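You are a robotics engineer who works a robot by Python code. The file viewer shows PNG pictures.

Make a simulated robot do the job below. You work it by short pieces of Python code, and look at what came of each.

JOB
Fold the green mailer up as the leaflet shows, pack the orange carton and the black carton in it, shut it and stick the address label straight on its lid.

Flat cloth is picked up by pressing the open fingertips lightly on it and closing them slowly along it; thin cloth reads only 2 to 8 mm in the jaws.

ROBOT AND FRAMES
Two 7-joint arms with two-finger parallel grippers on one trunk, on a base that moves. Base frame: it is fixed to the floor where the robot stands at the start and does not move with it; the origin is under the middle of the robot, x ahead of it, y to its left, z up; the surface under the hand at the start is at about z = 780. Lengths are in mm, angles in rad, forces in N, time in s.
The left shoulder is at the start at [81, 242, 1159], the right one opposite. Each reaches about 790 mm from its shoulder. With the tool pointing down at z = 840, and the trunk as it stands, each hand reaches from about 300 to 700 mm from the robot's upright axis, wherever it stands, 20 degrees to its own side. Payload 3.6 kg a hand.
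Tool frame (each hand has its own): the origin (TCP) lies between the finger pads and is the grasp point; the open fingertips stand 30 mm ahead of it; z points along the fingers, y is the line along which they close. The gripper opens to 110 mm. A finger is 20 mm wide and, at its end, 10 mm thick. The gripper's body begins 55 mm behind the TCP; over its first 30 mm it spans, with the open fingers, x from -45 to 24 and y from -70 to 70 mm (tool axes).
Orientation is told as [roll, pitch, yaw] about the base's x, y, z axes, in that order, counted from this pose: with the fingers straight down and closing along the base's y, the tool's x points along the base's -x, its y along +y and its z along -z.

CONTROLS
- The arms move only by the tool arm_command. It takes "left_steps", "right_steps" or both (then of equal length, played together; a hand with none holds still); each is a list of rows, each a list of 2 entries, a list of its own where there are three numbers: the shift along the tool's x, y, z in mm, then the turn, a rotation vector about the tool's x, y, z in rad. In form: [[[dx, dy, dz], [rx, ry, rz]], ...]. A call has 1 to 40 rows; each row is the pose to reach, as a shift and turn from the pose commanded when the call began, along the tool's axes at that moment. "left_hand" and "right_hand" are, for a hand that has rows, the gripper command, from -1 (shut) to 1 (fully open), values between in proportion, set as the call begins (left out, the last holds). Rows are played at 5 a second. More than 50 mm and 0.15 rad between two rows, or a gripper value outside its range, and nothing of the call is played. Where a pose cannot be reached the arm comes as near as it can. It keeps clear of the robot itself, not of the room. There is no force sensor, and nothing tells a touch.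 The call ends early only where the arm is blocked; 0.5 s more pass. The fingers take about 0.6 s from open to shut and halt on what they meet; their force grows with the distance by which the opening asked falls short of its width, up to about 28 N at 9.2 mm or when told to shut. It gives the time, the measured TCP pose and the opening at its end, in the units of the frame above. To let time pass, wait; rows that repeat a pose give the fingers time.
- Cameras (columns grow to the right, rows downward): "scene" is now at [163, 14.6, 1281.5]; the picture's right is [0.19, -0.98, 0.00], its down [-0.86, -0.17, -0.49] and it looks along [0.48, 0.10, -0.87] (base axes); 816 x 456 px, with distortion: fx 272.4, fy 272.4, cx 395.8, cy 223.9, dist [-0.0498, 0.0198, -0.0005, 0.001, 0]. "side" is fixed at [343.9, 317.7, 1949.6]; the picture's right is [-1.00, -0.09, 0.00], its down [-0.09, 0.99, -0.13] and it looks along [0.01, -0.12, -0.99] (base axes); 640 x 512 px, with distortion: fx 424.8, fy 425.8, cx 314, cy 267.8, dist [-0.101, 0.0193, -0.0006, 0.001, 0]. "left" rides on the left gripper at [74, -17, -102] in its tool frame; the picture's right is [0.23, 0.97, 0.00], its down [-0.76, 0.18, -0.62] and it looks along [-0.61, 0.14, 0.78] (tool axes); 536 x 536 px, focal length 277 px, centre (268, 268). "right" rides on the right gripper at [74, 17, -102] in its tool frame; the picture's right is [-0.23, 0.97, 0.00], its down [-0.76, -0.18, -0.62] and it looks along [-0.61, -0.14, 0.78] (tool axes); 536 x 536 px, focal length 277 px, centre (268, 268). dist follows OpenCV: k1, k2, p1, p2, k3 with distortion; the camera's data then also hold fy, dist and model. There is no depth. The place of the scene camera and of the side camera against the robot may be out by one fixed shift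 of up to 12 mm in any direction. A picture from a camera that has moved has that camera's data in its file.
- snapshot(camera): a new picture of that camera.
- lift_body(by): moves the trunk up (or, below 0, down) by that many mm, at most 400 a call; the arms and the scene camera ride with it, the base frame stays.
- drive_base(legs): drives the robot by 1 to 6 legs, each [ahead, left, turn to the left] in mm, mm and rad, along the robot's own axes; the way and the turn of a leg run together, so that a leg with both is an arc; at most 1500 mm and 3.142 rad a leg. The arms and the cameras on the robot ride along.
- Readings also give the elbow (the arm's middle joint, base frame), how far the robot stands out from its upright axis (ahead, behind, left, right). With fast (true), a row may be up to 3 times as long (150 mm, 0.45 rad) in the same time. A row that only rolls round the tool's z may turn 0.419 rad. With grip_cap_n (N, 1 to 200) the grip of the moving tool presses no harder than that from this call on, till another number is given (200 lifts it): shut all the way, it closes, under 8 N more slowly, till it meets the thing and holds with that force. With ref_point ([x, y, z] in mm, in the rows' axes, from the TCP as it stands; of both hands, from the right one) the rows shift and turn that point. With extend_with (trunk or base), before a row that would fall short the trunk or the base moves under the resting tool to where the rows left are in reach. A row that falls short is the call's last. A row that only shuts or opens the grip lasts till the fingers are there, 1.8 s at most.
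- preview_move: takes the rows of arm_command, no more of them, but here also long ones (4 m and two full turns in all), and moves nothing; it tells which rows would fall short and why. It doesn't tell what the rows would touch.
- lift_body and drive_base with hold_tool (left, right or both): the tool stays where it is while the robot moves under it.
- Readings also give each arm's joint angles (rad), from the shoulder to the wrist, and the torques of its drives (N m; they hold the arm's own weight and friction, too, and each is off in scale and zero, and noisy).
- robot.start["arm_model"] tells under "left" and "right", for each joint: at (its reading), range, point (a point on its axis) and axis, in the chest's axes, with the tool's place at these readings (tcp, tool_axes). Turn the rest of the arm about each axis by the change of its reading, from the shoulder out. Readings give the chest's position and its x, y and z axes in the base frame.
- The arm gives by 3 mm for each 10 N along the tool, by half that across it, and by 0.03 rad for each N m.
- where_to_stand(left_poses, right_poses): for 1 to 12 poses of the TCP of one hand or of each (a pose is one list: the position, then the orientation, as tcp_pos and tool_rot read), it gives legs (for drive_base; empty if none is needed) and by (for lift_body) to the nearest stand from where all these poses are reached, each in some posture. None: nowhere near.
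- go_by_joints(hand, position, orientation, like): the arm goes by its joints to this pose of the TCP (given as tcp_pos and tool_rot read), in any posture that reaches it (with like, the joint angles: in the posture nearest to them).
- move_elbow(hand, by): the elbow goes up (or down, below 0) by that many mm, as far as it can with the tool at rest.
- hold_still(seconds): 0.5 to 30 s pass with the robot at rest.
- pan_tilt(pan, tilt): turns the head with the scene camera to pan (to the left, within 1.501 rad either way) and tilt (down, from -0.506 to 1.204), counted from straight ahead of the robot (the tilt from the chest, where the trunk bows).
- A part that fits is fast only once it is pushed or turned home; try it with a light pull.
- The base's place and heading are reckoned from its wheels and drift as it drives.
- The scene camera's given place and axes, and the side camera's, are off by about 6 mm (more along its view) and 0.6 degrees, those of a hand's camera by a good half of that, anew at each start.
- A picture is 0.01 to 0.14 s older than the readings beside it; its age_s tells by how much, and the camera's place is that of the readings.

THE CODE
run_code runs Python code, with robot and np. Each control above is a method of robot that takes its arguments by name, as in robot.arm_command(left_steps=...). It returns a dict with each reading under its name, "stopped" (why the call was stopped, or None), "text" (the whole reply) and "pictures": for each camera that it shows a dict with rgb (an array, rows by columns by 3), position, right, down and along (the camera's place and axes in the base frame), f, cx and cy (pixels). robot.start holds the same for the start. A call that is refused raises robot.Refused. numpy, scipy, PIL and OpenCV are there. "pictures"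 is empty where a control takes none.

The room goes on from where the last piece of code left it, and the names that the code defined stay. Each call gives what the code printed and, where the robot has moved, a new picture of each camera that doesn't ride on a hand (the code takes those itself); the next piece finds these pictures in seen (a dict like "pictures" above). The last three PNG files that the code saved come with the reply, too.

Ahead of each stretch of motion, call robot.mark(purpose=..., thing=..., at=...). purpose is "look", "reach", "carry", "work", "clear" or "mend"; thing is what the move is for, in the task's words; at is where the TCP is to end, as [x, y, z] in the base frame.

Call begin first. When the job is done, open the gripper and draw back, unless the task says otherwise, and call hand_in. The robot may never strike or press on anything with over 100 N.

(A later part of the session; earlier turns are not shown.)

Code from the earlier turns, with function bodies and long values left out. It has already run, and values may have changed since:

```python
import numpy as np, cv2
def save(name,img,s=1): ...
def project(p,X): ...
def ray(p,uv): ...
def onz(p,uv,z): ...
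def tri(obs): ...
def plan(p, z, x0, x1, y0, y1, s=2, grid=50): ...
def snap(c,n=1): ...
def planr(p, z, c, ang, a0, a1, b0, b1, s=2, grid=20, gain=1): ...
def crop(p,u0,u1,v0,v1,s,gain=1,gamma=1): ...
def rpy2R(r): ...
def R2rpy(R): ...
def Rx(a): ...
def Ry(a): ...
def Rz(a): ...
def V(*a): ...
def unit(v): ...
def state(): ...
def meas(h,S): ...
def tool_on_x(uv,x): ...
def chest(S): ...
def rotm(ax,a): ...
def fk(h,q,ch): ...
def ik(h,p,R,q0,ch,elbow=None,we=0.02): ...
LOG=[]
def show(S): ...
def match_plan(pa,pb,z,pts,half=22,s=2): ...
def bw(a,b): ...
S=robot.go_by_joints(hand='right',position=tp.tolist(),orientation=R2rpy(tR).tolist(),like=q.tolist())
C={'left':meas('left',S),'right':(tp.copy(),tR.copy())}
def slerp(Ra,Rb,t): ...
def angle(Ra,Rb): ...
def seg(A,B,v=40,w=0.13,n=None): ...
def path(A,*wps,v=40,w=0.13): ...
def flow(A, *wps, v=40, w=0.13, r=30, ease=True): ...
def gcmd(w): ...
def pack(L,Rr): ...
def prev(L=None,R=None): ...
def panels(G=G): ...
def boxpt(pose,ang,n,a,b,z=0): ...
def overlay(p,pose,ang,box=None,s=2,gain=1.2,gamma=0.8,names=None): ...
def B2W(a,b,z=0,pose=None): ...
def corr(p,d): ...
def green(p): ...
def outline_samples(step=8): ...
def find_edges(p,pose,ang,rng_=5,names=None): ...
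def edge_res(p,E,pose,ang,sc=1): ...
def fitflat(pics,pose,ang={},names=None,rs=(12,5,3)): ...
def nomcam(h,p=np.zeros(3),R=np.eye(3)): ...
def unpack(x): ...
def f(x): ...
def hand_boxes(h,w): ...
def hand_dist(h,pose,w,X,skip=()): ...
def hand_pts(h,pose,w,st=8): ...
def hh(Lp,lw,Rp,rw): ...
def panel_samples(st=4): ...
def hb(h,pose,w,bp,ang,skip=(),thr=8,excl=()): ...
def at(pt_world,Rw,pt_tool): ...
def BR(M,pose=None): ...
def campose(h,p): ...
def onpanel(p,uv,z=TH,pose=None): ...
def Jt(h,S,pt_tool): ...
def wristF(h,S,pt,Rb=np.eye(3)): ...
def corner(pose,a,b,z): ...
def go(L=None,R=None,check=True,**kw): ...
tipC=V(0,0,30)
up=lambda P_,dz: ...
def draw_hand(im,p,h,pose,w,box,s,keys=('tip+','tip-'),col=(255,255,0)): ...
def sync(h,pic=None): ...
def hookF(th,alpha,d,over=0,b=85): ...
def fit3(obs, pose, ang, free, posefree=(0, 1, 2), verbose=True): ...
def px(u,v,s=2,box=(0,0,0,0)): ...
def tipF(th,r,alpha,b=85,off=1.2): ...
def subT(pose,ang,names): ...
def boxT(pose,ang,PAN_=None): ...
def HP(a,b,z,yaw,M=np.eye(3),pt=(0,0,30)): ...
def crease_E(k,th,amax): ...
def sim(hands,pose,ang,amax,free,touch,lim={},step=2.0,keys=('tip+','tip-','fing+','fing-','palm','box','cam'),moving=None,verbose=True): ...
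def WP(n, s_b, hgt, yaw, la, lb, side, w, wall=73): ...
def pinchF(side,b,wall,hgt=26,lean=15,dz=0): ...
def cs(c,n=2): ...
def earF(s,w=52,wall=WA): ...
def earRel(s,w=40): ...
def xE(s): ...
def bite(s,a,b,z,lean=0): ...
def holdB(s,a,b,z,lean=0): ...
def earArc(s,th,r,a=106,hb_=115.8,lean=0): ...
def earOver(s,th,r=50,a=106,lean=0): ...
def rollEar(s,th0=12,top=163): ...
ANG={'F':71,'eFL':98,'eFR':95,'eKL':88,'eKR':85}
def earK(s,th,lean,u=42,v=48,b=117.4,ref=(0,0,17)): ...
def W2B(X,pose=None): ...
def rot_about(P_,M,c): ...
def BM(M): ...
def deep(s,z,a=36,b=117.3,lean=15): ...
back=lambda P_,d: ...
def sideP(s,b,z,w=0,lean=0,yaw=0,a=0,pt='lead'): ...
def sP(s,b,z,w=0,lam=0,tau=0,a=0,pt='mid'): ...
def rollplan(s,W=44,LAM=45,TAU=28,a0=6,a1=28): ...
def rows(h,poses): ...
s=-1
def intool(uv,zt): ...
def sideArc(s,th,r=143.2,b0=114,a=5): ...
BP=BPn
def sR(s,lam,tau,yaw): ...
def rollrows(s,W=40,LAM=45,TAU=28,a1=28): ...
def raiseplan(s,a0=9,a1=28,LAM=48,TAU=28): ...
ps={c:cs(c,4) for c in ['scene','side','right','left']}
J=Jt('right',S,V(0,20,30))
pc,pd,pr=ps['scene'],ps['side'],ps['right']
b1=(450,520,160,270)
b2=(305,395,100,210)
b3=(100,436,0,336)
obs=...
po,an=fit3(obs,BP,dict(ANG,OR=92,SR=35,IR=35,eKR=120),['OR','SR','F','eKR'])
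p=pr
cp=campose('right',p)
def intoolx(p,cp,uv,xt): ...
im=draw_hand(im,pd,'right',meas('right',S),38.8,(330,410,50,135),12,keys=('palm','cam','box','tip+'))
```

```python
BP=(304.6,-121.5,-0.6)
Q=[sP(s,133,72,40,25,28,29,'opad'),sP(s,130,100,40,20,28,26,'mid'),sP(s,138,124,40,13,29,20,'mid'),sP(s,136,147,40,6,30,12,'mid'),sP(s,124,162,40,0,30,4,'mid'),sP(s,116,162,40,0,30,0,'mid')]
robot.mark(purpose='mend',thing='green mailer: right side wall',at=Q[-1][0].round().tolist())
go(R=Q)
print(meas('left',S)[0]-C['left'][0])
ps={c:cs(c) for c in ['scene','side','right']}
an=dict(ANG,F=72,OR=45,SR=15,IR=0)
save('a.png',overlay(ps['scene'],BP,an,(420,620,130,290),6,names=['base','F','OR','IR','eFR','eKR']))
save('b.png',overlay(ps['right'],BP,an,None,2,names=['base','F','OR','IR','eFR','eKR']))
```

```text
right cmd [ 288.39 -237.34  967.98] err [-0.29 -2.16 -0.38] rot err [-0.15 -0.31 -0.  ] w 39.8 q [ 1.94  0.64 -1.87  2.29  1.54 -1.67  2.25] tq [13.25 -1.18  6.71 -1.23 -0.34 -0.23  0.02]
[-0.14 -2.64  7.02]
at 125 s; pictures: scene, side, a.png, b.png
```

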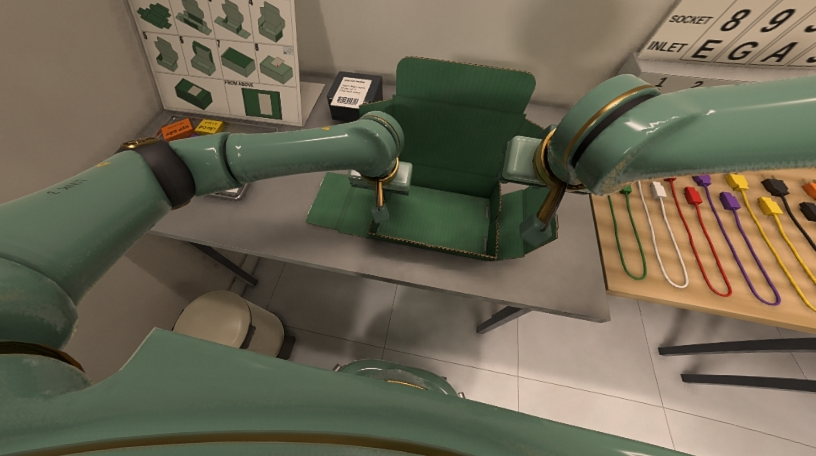

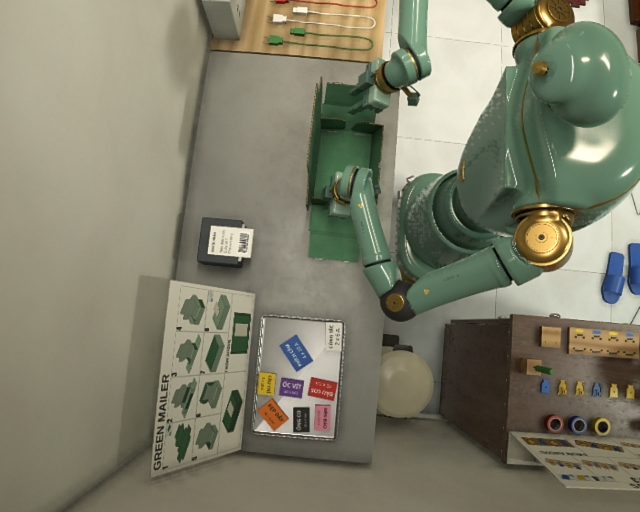

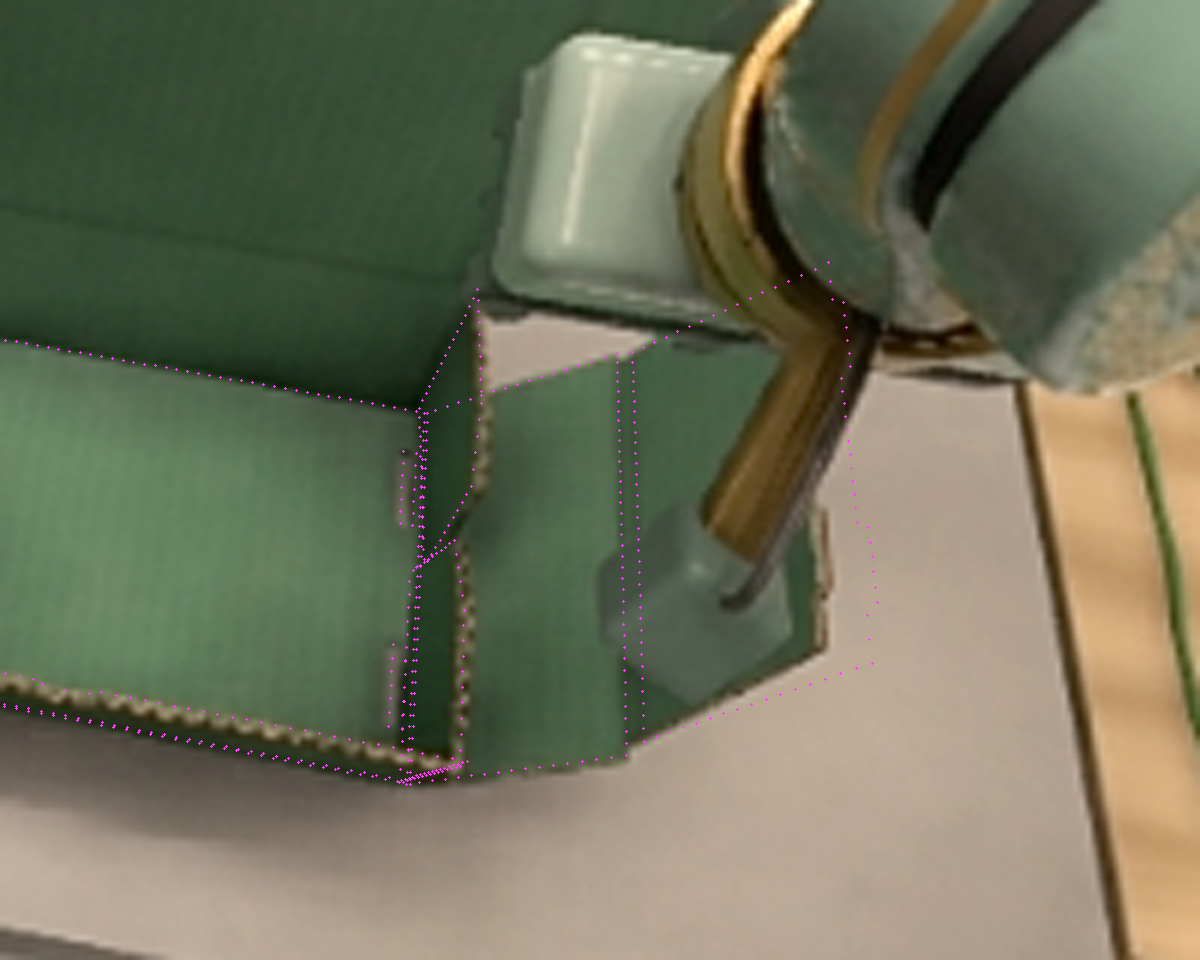

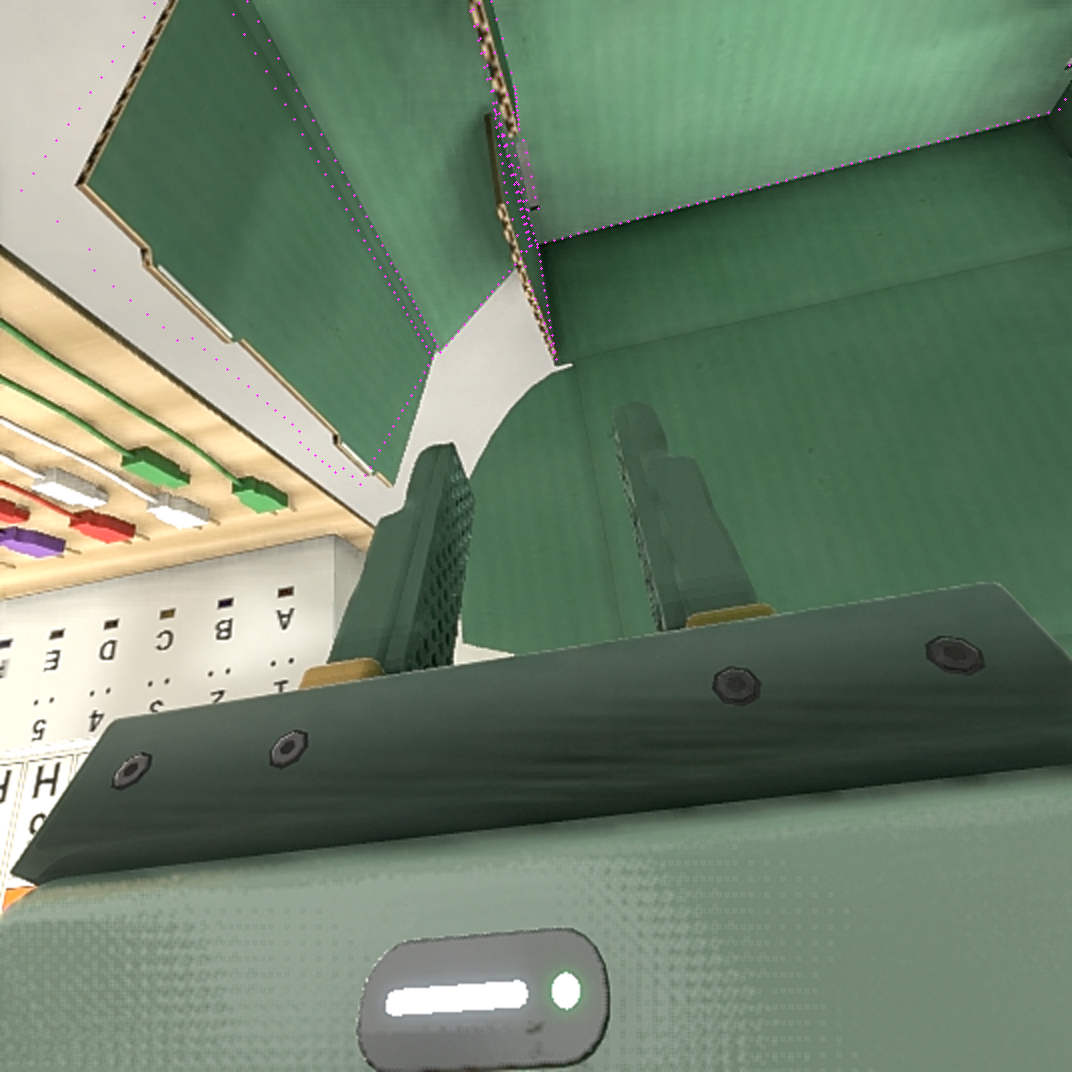

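```python
pr,pc,pd=ps['right'],ps['scene'],ps['side']; b1=(420,620,130,290)
obs=[(pr,px(78,184,2),'IR',(-69.5,-265.8,-1.35)),(pr,px(392,487,2),'IR',(69.5,-265.8,-1.35)),(pr,px(436,353,2),'OR',(76.2,-189.8,0)),(pr,px(556,364,2),'K',(146.7,-115.8,0)),(pr,px(541,244,2),'base',(73.85,-114.5,0)),
(pr,px(1050,113,2),'base',(73.85,114.5,0)),(pr,px(487,116,2),'eKR',(80,-186.1,-1.35)),(pr,px(502,208,2),'eKR',(128.2,-186.1,-1.35)),(pr,px(513,135,2),'eFR',(-128.2,-186.1,-1.35)),
(pc,px(826,650,6,b1),'IR',(-69.5,-265.8,-1.35)),(pc,px(628,760,6,b1),'OR',(-76.2,-189.8,-1.35)),(pc,px(462,768,6,b1),'F',(-145.5,-115.8,-1.35)),(pc,px(616,355,6,b1),'OR',(76.2,-189.8,0))]
po,an=fit3(obs,BP,dict(ANG,F=72,OR=45,SR=28,IR=5,eKR=85),['OR','SR','F','eKR','eFR','K'])
save('b.png',overlay(pr,po,an,(0,400,0,260),3.5,names=['base','F','OR','IR','eFR','eKR','K']))
save('a.png',overlay(pd,po,an,(290,400,65,275),5,names=['base','OR','IR','OL','IL','F','eFR','eKR']))
def earHold(s,a,z,tau=30.5,b=114): return at(B2W(a,s*b,z+10*np.sin(np.radians(tau))),BR(Ry(-tau)),tipC)   # z: lowest corner of the fingertips
BPo=BP; BP=po
for a_,z_ in[(-4,40),(-4,12),(0,8.5),(8,5.5),(16,3.5),(22,2.7)]:
    P_=earHold(-1,a_,z_); print(a_,z_,W2B(P_[0]+P_[1]@V(24,0,-55)).round(1),hb('right',P_,26,BP,an,thr=6))
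```

```text
[ 306.08 -120.16   -0.92] {'F': 71.6, 'eFL': 98.0, 'eFR': 93.3, 'eKL': 88.0, 'eKR': 84.9, 'K': 86.9, 'lid': 0.0, 'OR': 42.0, 'SR': 26.4, 'IR': 5.0} res [ 0.5  0.8 -1.6 -0.9  0.5 -2.2 -0.2  0.  -1.3 -0.6  0.1  0.   0.2 -2.1 -0.4  0.6 -0.1 -0.3 -0.1 -0.7 -0.2 -0.1 -0.4 -0.7  0.4  0.3]
-4 40 [ -67.8 -114.   106.1] [('eKR', 'tip-', 4.6)]
-4 12 [ -67.8 -114.    78.1] [('eFR', 'palm', 2.3), ('eKR', 'tip-', 4.0), ('OR', 'tip-', -3.5), ('IR', 'palm', 5.1)]
0 8.5 [ -63.8 -114.    74.6] [('base', 'tip+', 6.0), ('eFR', 'palm', -1.6), ('eKR', 'tip-', 3.7), ('OR', 'tip-', -4.8), ('IR', 'palm', 4.3)]
8 5.5 [ -55.8 -114.    71.6] [('base', 'tip+', 2.9), ('eFR', 'palm', -5.8), ('eKR', 'tip-', 3.7), ('OR', 'tip-', -5.3), ('IR', 'palm', 3.3)]
16 3.5 [ -47.8 -114.    69.6] [('base', 'tip+', 0.9), ('eFR', 'palm', -6.8), ('eKR', 'tip-', 3.7), ('OR', 'tip-', -5.3), ('IR', 'palm', 2.8)]
22 2.7 [ -41.8 -114.    68.8] [('base', 'tip+', 0.5), ('eFR', 'palm', -6.1), ('eKR', 'tip-', 3.7), ('OR', 'tip-', -5.3), ('IR', 'palm', 2.7)]
at 125 s; pictures: b.png, a.png
```

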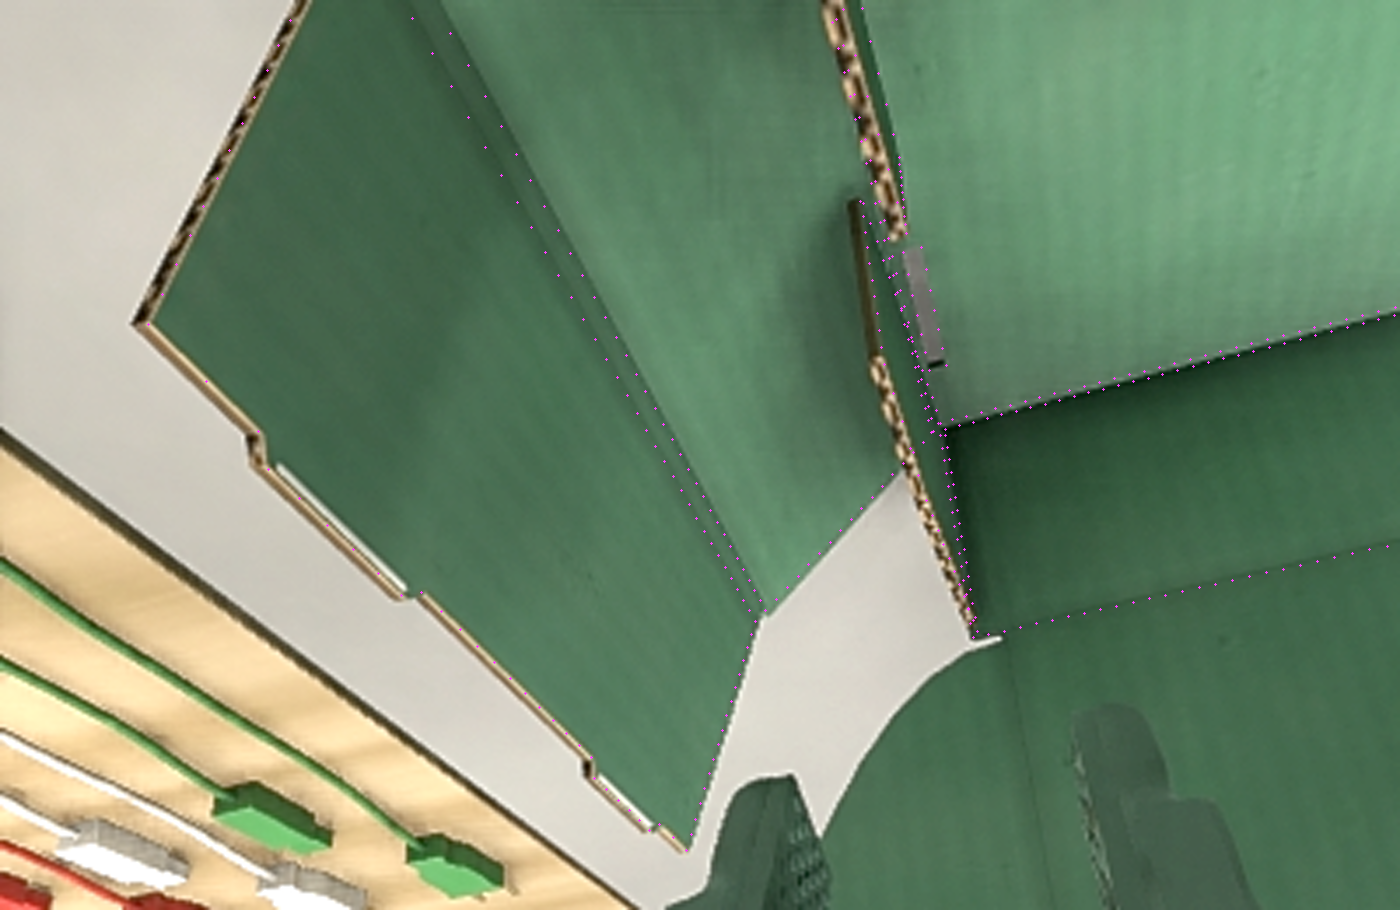

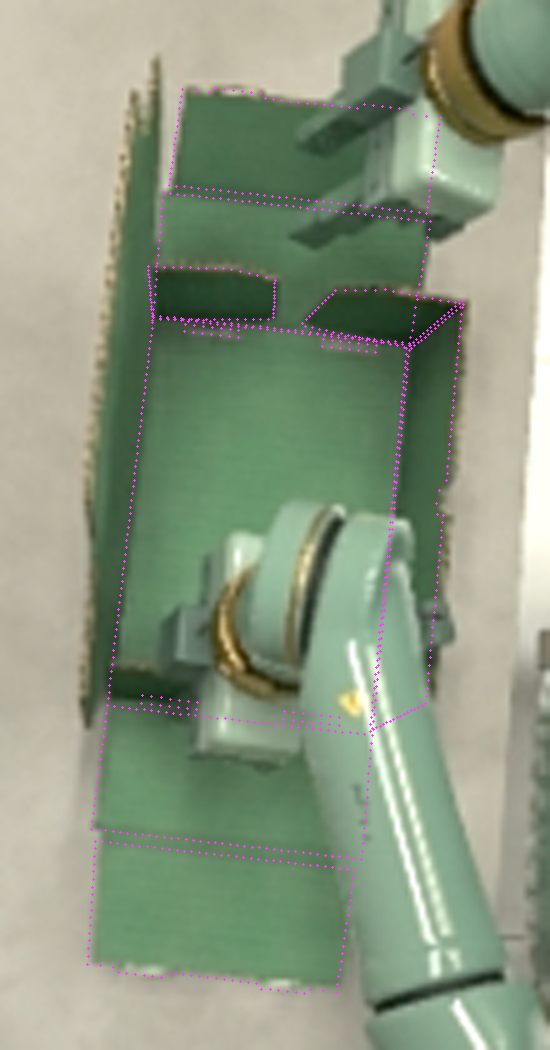

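```python
BP=(305.2,-120.6,-0.9); ANG.update(an)
Q=[earHold(s,a_,z_,b=113.5) for a_,z_ in[(-4,125),(-4,85),(-4,48),(-4,22),(-2,11),(4,6.5),(12,3.5),(18,2),(22,0.7)]]
robot.mark(purpose='work',thing='green mailer: front wall and right ears',at=Q[-1][0].round().tolist())
go(R=Q,rw=27)
m=meas('right',S); print(meas('left',S)[0]-C['left'][0],W2B(m[0]+m[1]@V(24,0,-55)),W2B(m[0]+m[1]@V(10,0,30)))
ps={c:cs(c) for c in ['scene','side','right','left']}
an=dict(ANG,F=89,OR=8)
save('a.png',np.hstack([overlay(ps['scene'],BP,an,(360,580,150,290),5,names=['base','F','OR','IR','eFR','eKR']),overlay(ps['side'],BP,an,(295,405,100,240),5,names=['base','F','OR','IR','eFR','eKR','lid'])]))
save('b.png',overlay(ps['right'],BP,an,None,2,names=['base','F','OR','IR','eFR','eKR','K']))
save('c.png',overlay(ps['left'],BP,an,None,1.5,names=['base','F','OL','eFL','eKL','K']))
```

```text
right cmd [ 310.19 -234.19  811.62] err [-1.19 -1.61  3.18] rot err [-0.14  0.25 -0.16] w 26.8 q [ 1.57  0.54 -2.01  2.01  1.06 -1.47  2.22] tq [11.06 -0.27  4.78 -1.03 -0.66 -0.13  0.08]
[-0.14 -2.64  7.02] [ -42.83 -114.9    70.22] [  12.08 -115.22    3.85]
at 127 s; pictures: scene, side, a.png, b.png, c.png
```

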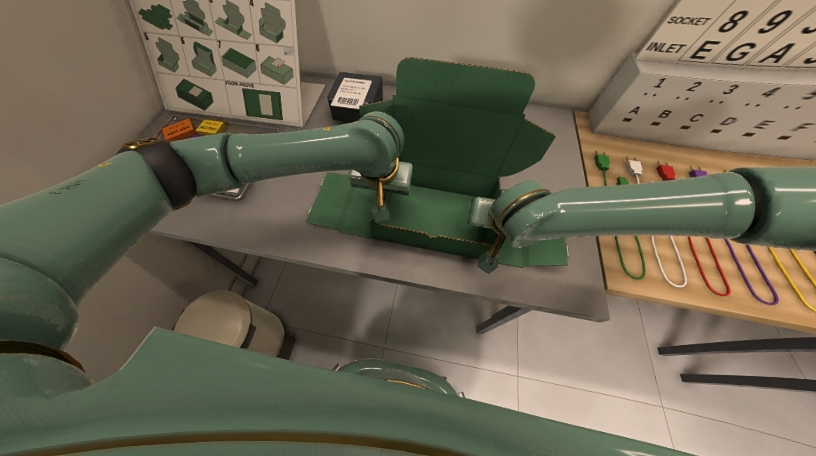

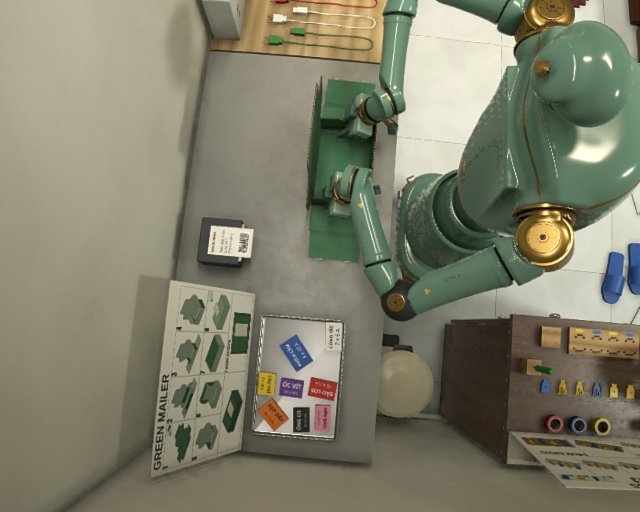

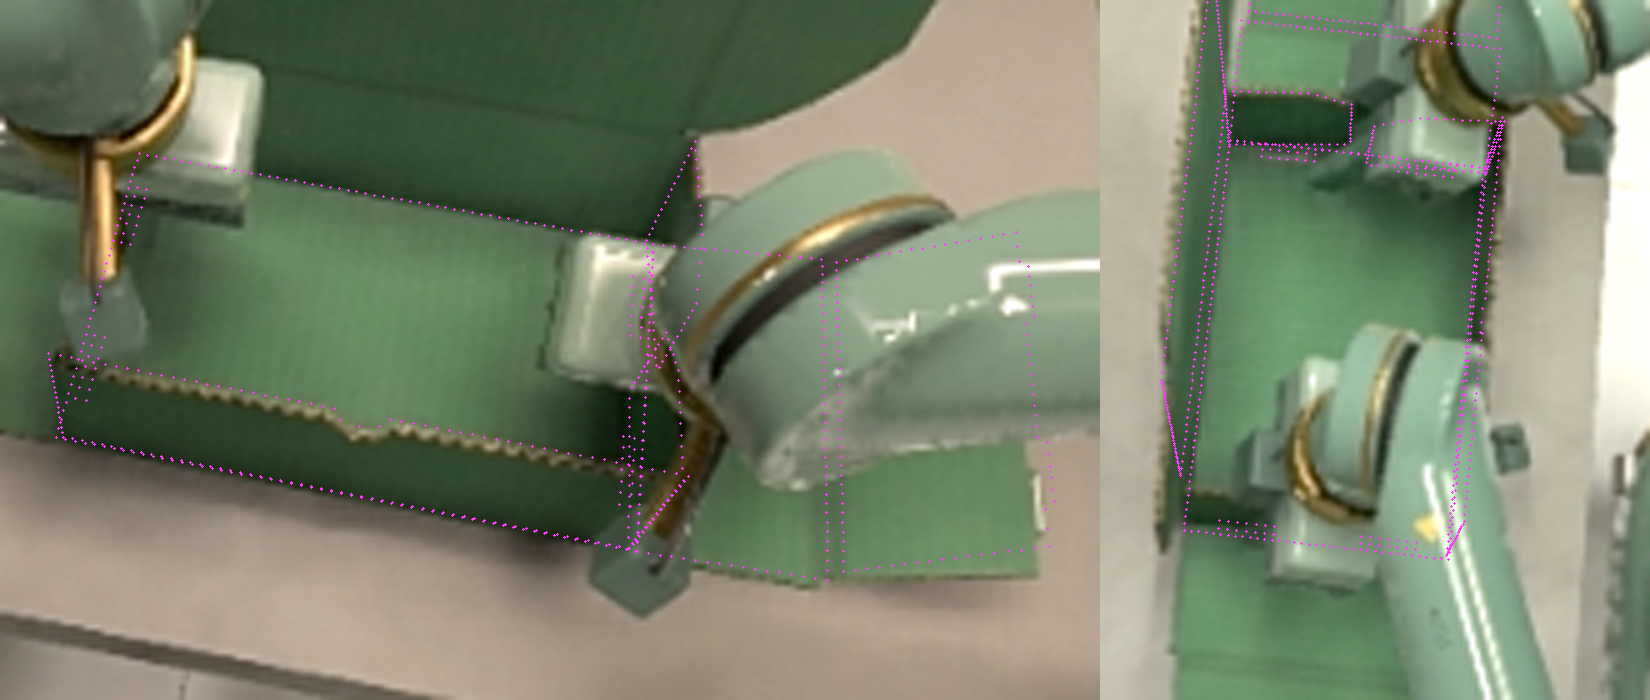

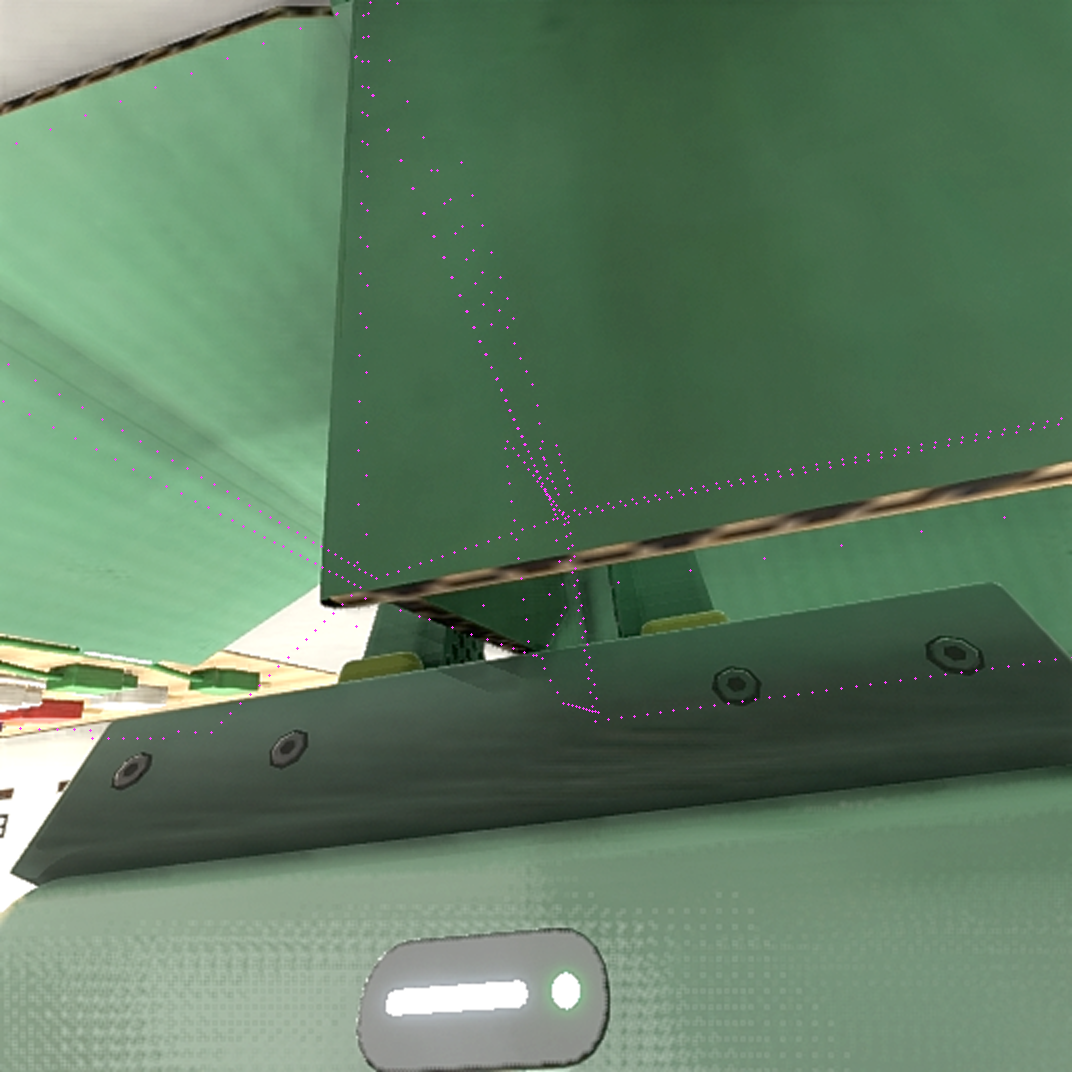

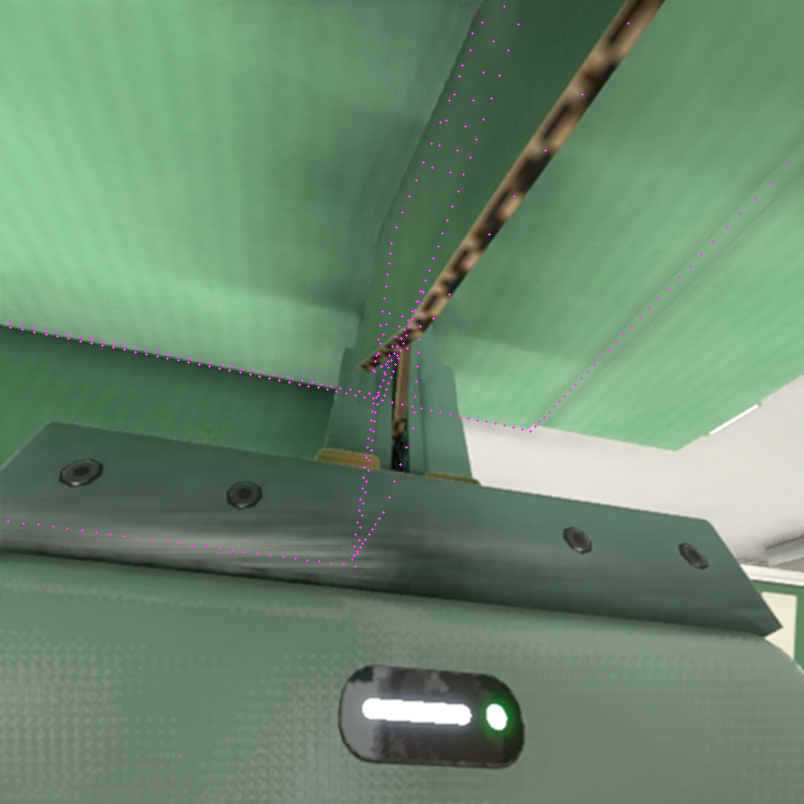

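```python
pr,pc,pd=cs('right',4),cs('scene',4),cs('side',4)
save('a.png',np.hstack([crop(pr,110,230,0,60,8,1.6,0.7),crop(pr,130,250,270,330,8,1.6,0.7)]))
b1=(360,580,190,280)
save('b.png',crop(pc,*b1,8,1.6,0.7))
save('c.png',crop(pd,300,400,70,215,8,1.3,0.8))
```

```text
at 127 s; pictures: a.png, b.png, c.png
```

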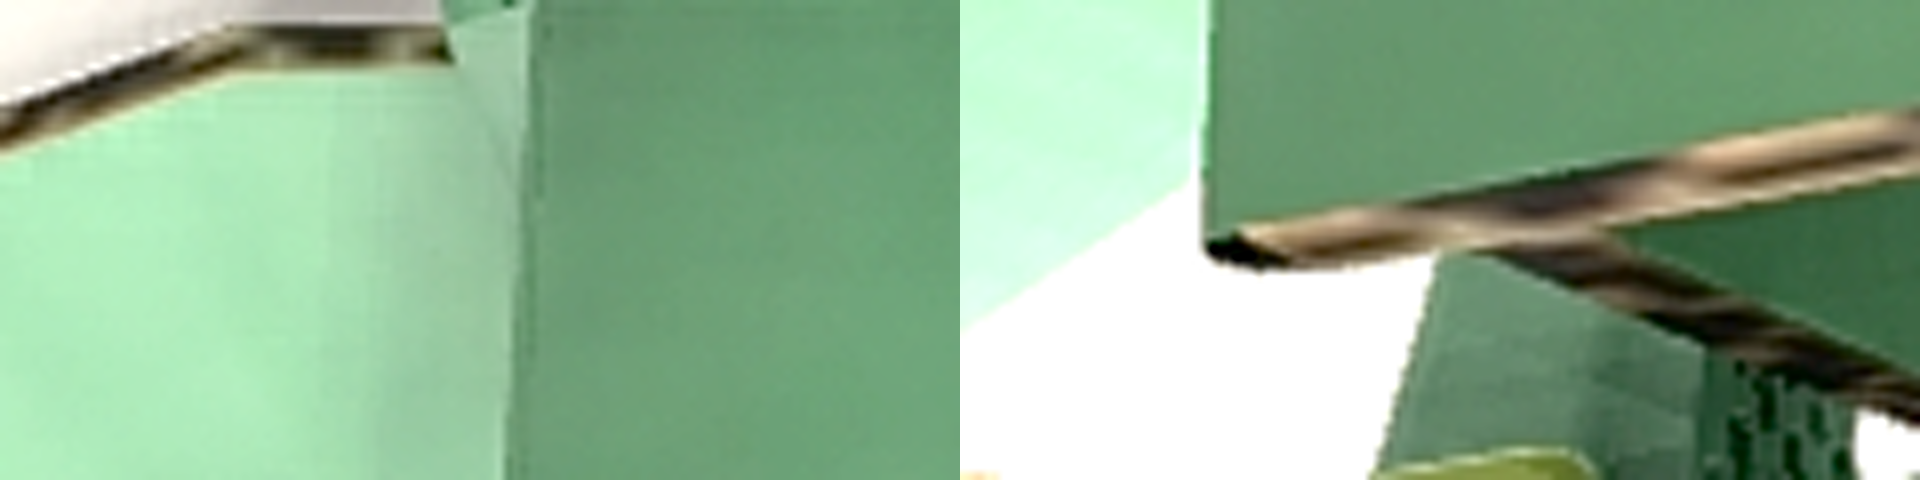

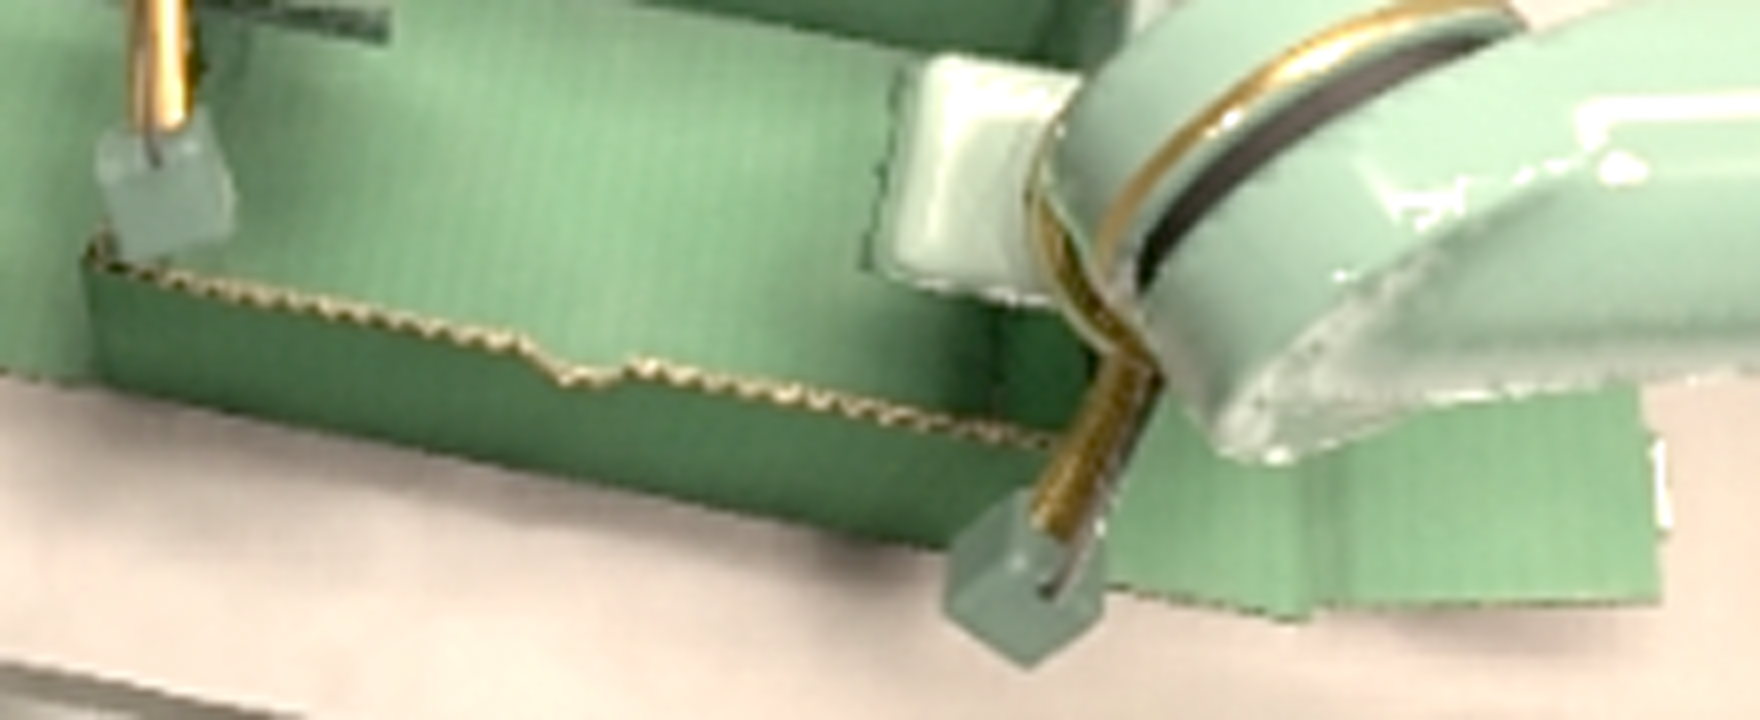

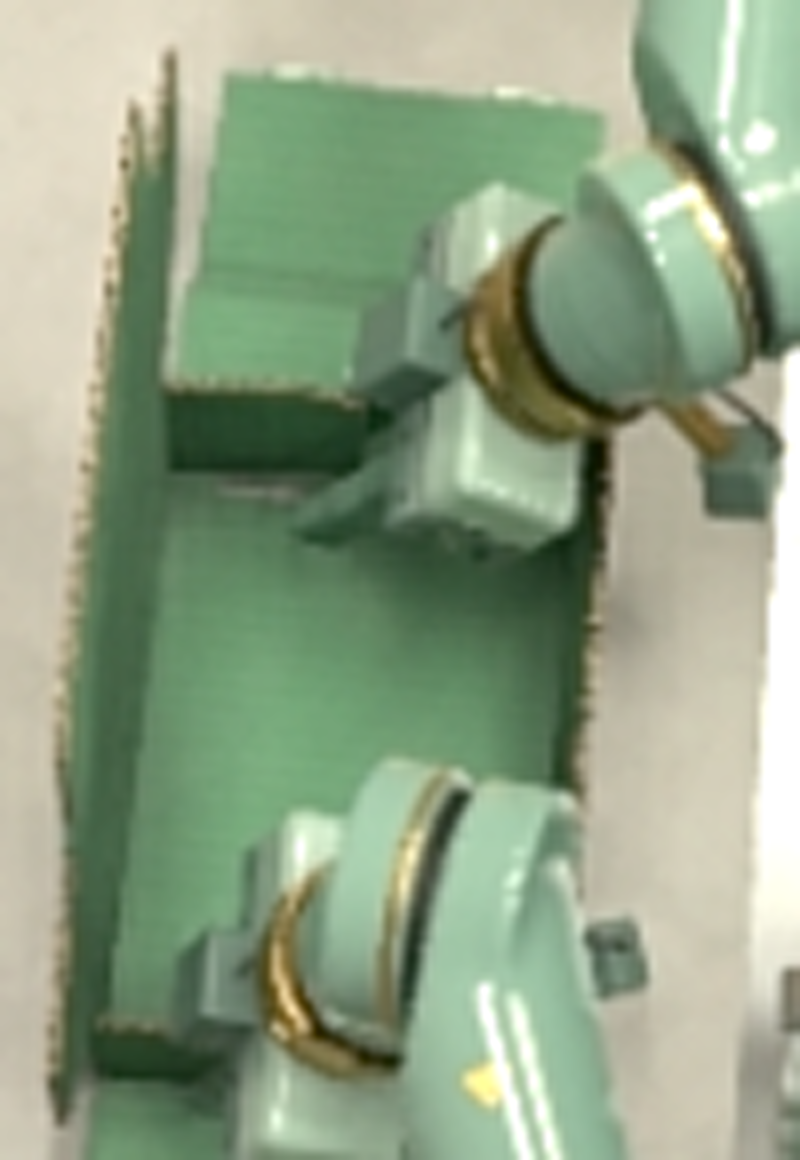

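```python
from scipy.ndimage import map_coordinates, gaussian_filter1d
def prof(p,P0,P1,d,rng=8,st=0.1,ch=None,n=60):
    P0,P1,d=map(np.asarray,(P0,P1,d)); ts=np.arange(-rng,rng+1e-6,st); X=np.linspace(P0,P1,n)[None]+ts[:,None,None]*d
    uv=project(p,X); im=p['rgb'].astype(float)
    g=im.mean(2) if ch is None else (im[...,0]-im[...,1] if ch=='rg' else im[...,ch])
    return ts,map_coordinates(g,[uv[...,1],uv[...,0]],order=3,mode='nearest').mean(1)
def edges(p,P0,P1,d,rng=8,ch=None,k=3):
    ts,v=prof(p,P0,P1,d,rng,ch=ch); g=np.gradient(gaussian_filter1d(v,2),ts); a=np.abs(g)
    ix=[i for i in range(1,len(a)-1) if a[i]>=a[i-1] and a[i]>a[i+1]]; ix=sorted(sorted(ix,key=lambda i:-a[i])[:k])
    return [(round(float(ts[i]),1),round(float(g[i]),1)) for i in ix]
ea=Rz(BP[2])@V(1,0,0); eb=Rz(BP[2])@V(0,1,0); ez=V(0,0,1)
for b0,b1 in[(100,30),(-15,-80)]:
    print('scene F bottom',edges(pc,B2W(-76.3,b0,0.6),B2W(-76.3,b1,0.6),ea),'top',edges(pc,B2W(-75.2,b0,71.65),B2W(-75.2,b1,71.65),ea,ch=0))
print('side F bottom in',edges(pd,B2W(-73.85,-50,2.7),B2W(-73.85,30,2.7),ea,rng=12),'top',edges(pd,B2W(-75.2,-100,71.65),B2W(-75.2,-15,71.65),ea,rng=12))
print('right top',edges(pr,B2W(-75.2,-108,71.65),B2W(-75.2,-75,71.65),ea,rng=12,ch=0), 'OR edge',edges(pr,B2W(-76,-128,3),B2W(-76,-165,7),ea,rng=8))
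print('side K bottom',edges(pd,B2W(73.85,-80,2.7),B2W(73.85,60,2.7),ea,rng=12))
print('scene K bottom',edges(pc,B2W(73.85,-60,2.7),B2W(73.85,50,2.7),ea,rng=12),'crease',edges(pc,B2W(73.85,-90,72.85),B2W(73.85,50,72.85),ea,rng=12))
```

```text
scene F bottom [(-4.9, -1.4), (-0.0, -9.2), (3.7, 1.6)] top [(-4.1, 15.0), (-0.8, -9.8), (7.6, 0.4)]
scene F bottom [(-7.6, -2.1), (0.3, -9.7), (3.9, 1.7)] top [(-4.5, 16.1), (-0.7, -14.0), (3.8, -0.2)]
side F bottom in [(-11.5, -5.1), (-0.1, 4.9), (4.8, 3.0)] top [(-4.2, -11.9), (-2.2, -12.0), (7.4, 7.1)]
right top [(-6.8, 32.4), (-4.5, 65.7), (-3.7, -106.9)] OR edge [(-4.6, -14.4), (-2.2, -49.9), (-1.0, 47.8)]
side K bottom [(-6.7, -0.6), (-0.6, -6.3), (4.2, 0.5)]
scene K bottom [(0.1, -10.7), (4.7, 1.9), (11.1, 0.8)] crease [(0.9, -1.5), (5.6, 1.1), (10.3, -0.1)]
at 127 s; pictures: none, as the robot has not moved
```

```python
print('T top',edges(pd,B2W(75.2,-70,285),B2W(75.2,70,285),ea,rng=25,k=4))
b2=(300,400,70,215)
for nm,uv,z in [('ear root top R',(163,385),70.5),('wing R corner',(171,50),192.4),('wing R root',(152,172),214),('wing L corner',(60,1122),137.9),('ear root top L',(95,1022),70.5),('T corner R',(133,103),278)]:
    print(nm,W2B(onz(pd,px(*uv,8,b2),780+z)).round(1))
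```

```text
T top [(-9.6, 3.0), (-5.1, -8.6), (9.1, 14.3), (13.1, 13.8)]
ear root top R [  77.4 -114.7   70.5]
wing R corner [  82.4 -166.6  192.4]
wing R root [  82.5 -111.6  214. ]
wing L corner [ 79.5 167.4 137.9]
ear root top L [ 75.  114.3  70.5]
T corner R [ 86.9 -95.6 278. ]
at 127 s; pictures: none, as the robot has not moved
```

```python
Q=[earHold(s,24,-3.8,b=113.5)]
robot.mark(purpose='work',thing='green mailer: front wall and right ears',at=Q[-1][0].round().tolist())
go(R=Q)
go(R=Q*2,rw=0)
m=meas('right',S); print(meas('left',S)[0]-C['left'][0],W2B(m[0]+m[1]@V(24,0,-55)),W2B(m[0]+m[1]@V(10,0,30)))
pr,pc,pd,pl=cs('right',2),cs('scene',4),cs('side',4),cs('left',2)
def wallcheck(pc,pd):
    for b0,b1 in[(100,30),(-15,-70)]:
        print('scene F bottom',edges(pc,B2W(-76.3,b0,0.6),B2W(-76.3,b1,0.6),ea,k=1),'top',edges(pc,B2W(-75.2,b0,71.65),B2W(-75.2,b1,71.65),ea,ch=0,k=2))
    print('side K bottom',edges(pd,B2W(73.85,-80,2.7),B2W(73.85,60,2.7),ea,rng=12,k=1),'T top',edges(pd,B2W(75.2,-70,285),B2W(75.2,70,285),ea,rng=25,k=4))
wallcheck(pc,pd)
an=dict(ANG,F=89,OR=8,K=88.5,eFR=90,eKR=90)
save('a.png',np.hstack([crop(pc,360,580,150,290,5,1.3,0.8),crop(pd,295,405,100,240,5,1.3,0.8)]))
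save('b.png',crop(pr,0,536,0,536,2,1.5,0.7))
```

```text
right cmd [ 312.19 -234.22  807.12] err [-3.39 -1.18  6.98] rot err [0.05 0.25 0.01] w 26.8 q [ 1.57  0.54 -2.01  2.    1.05 -1.46  2.21] tq [ 9.74  0.38  2.95 -2.4  -0.27  0.22 -0.01]
right cmd [ 312.19 -234.22  807.12] err [ 0.01 -0.88  6.48] rot err [ 0.1  -0.1   0.16] w 2.7 q [ 1.57  0.55 -2.01  2.    1.04 -1.46  2.21] tq [ 7.99 -1.09  1.88 -1.01  0.31  0.62  0.06]
[-0.24 -2.54  7.02] [ -39.85 -114.57   68.73] [  15.46 -114.3     2.69]
scene F bottom [(-0.0, -9.1)] top [(-3.5, 12.7), (0.2, -9.6)]
scene F bottom [(0.5, -11.7)] top [(-3.0, 21.0), (0.2, -16.4)]
side K bottom [(-0.5, -6.3)] T top [(-4.6, -5.8), (9.2, 14.6), (13.2, 13.5), (16.4, -2.4)]
at 128 s; pictures: scene, side, a.png, b.png
```

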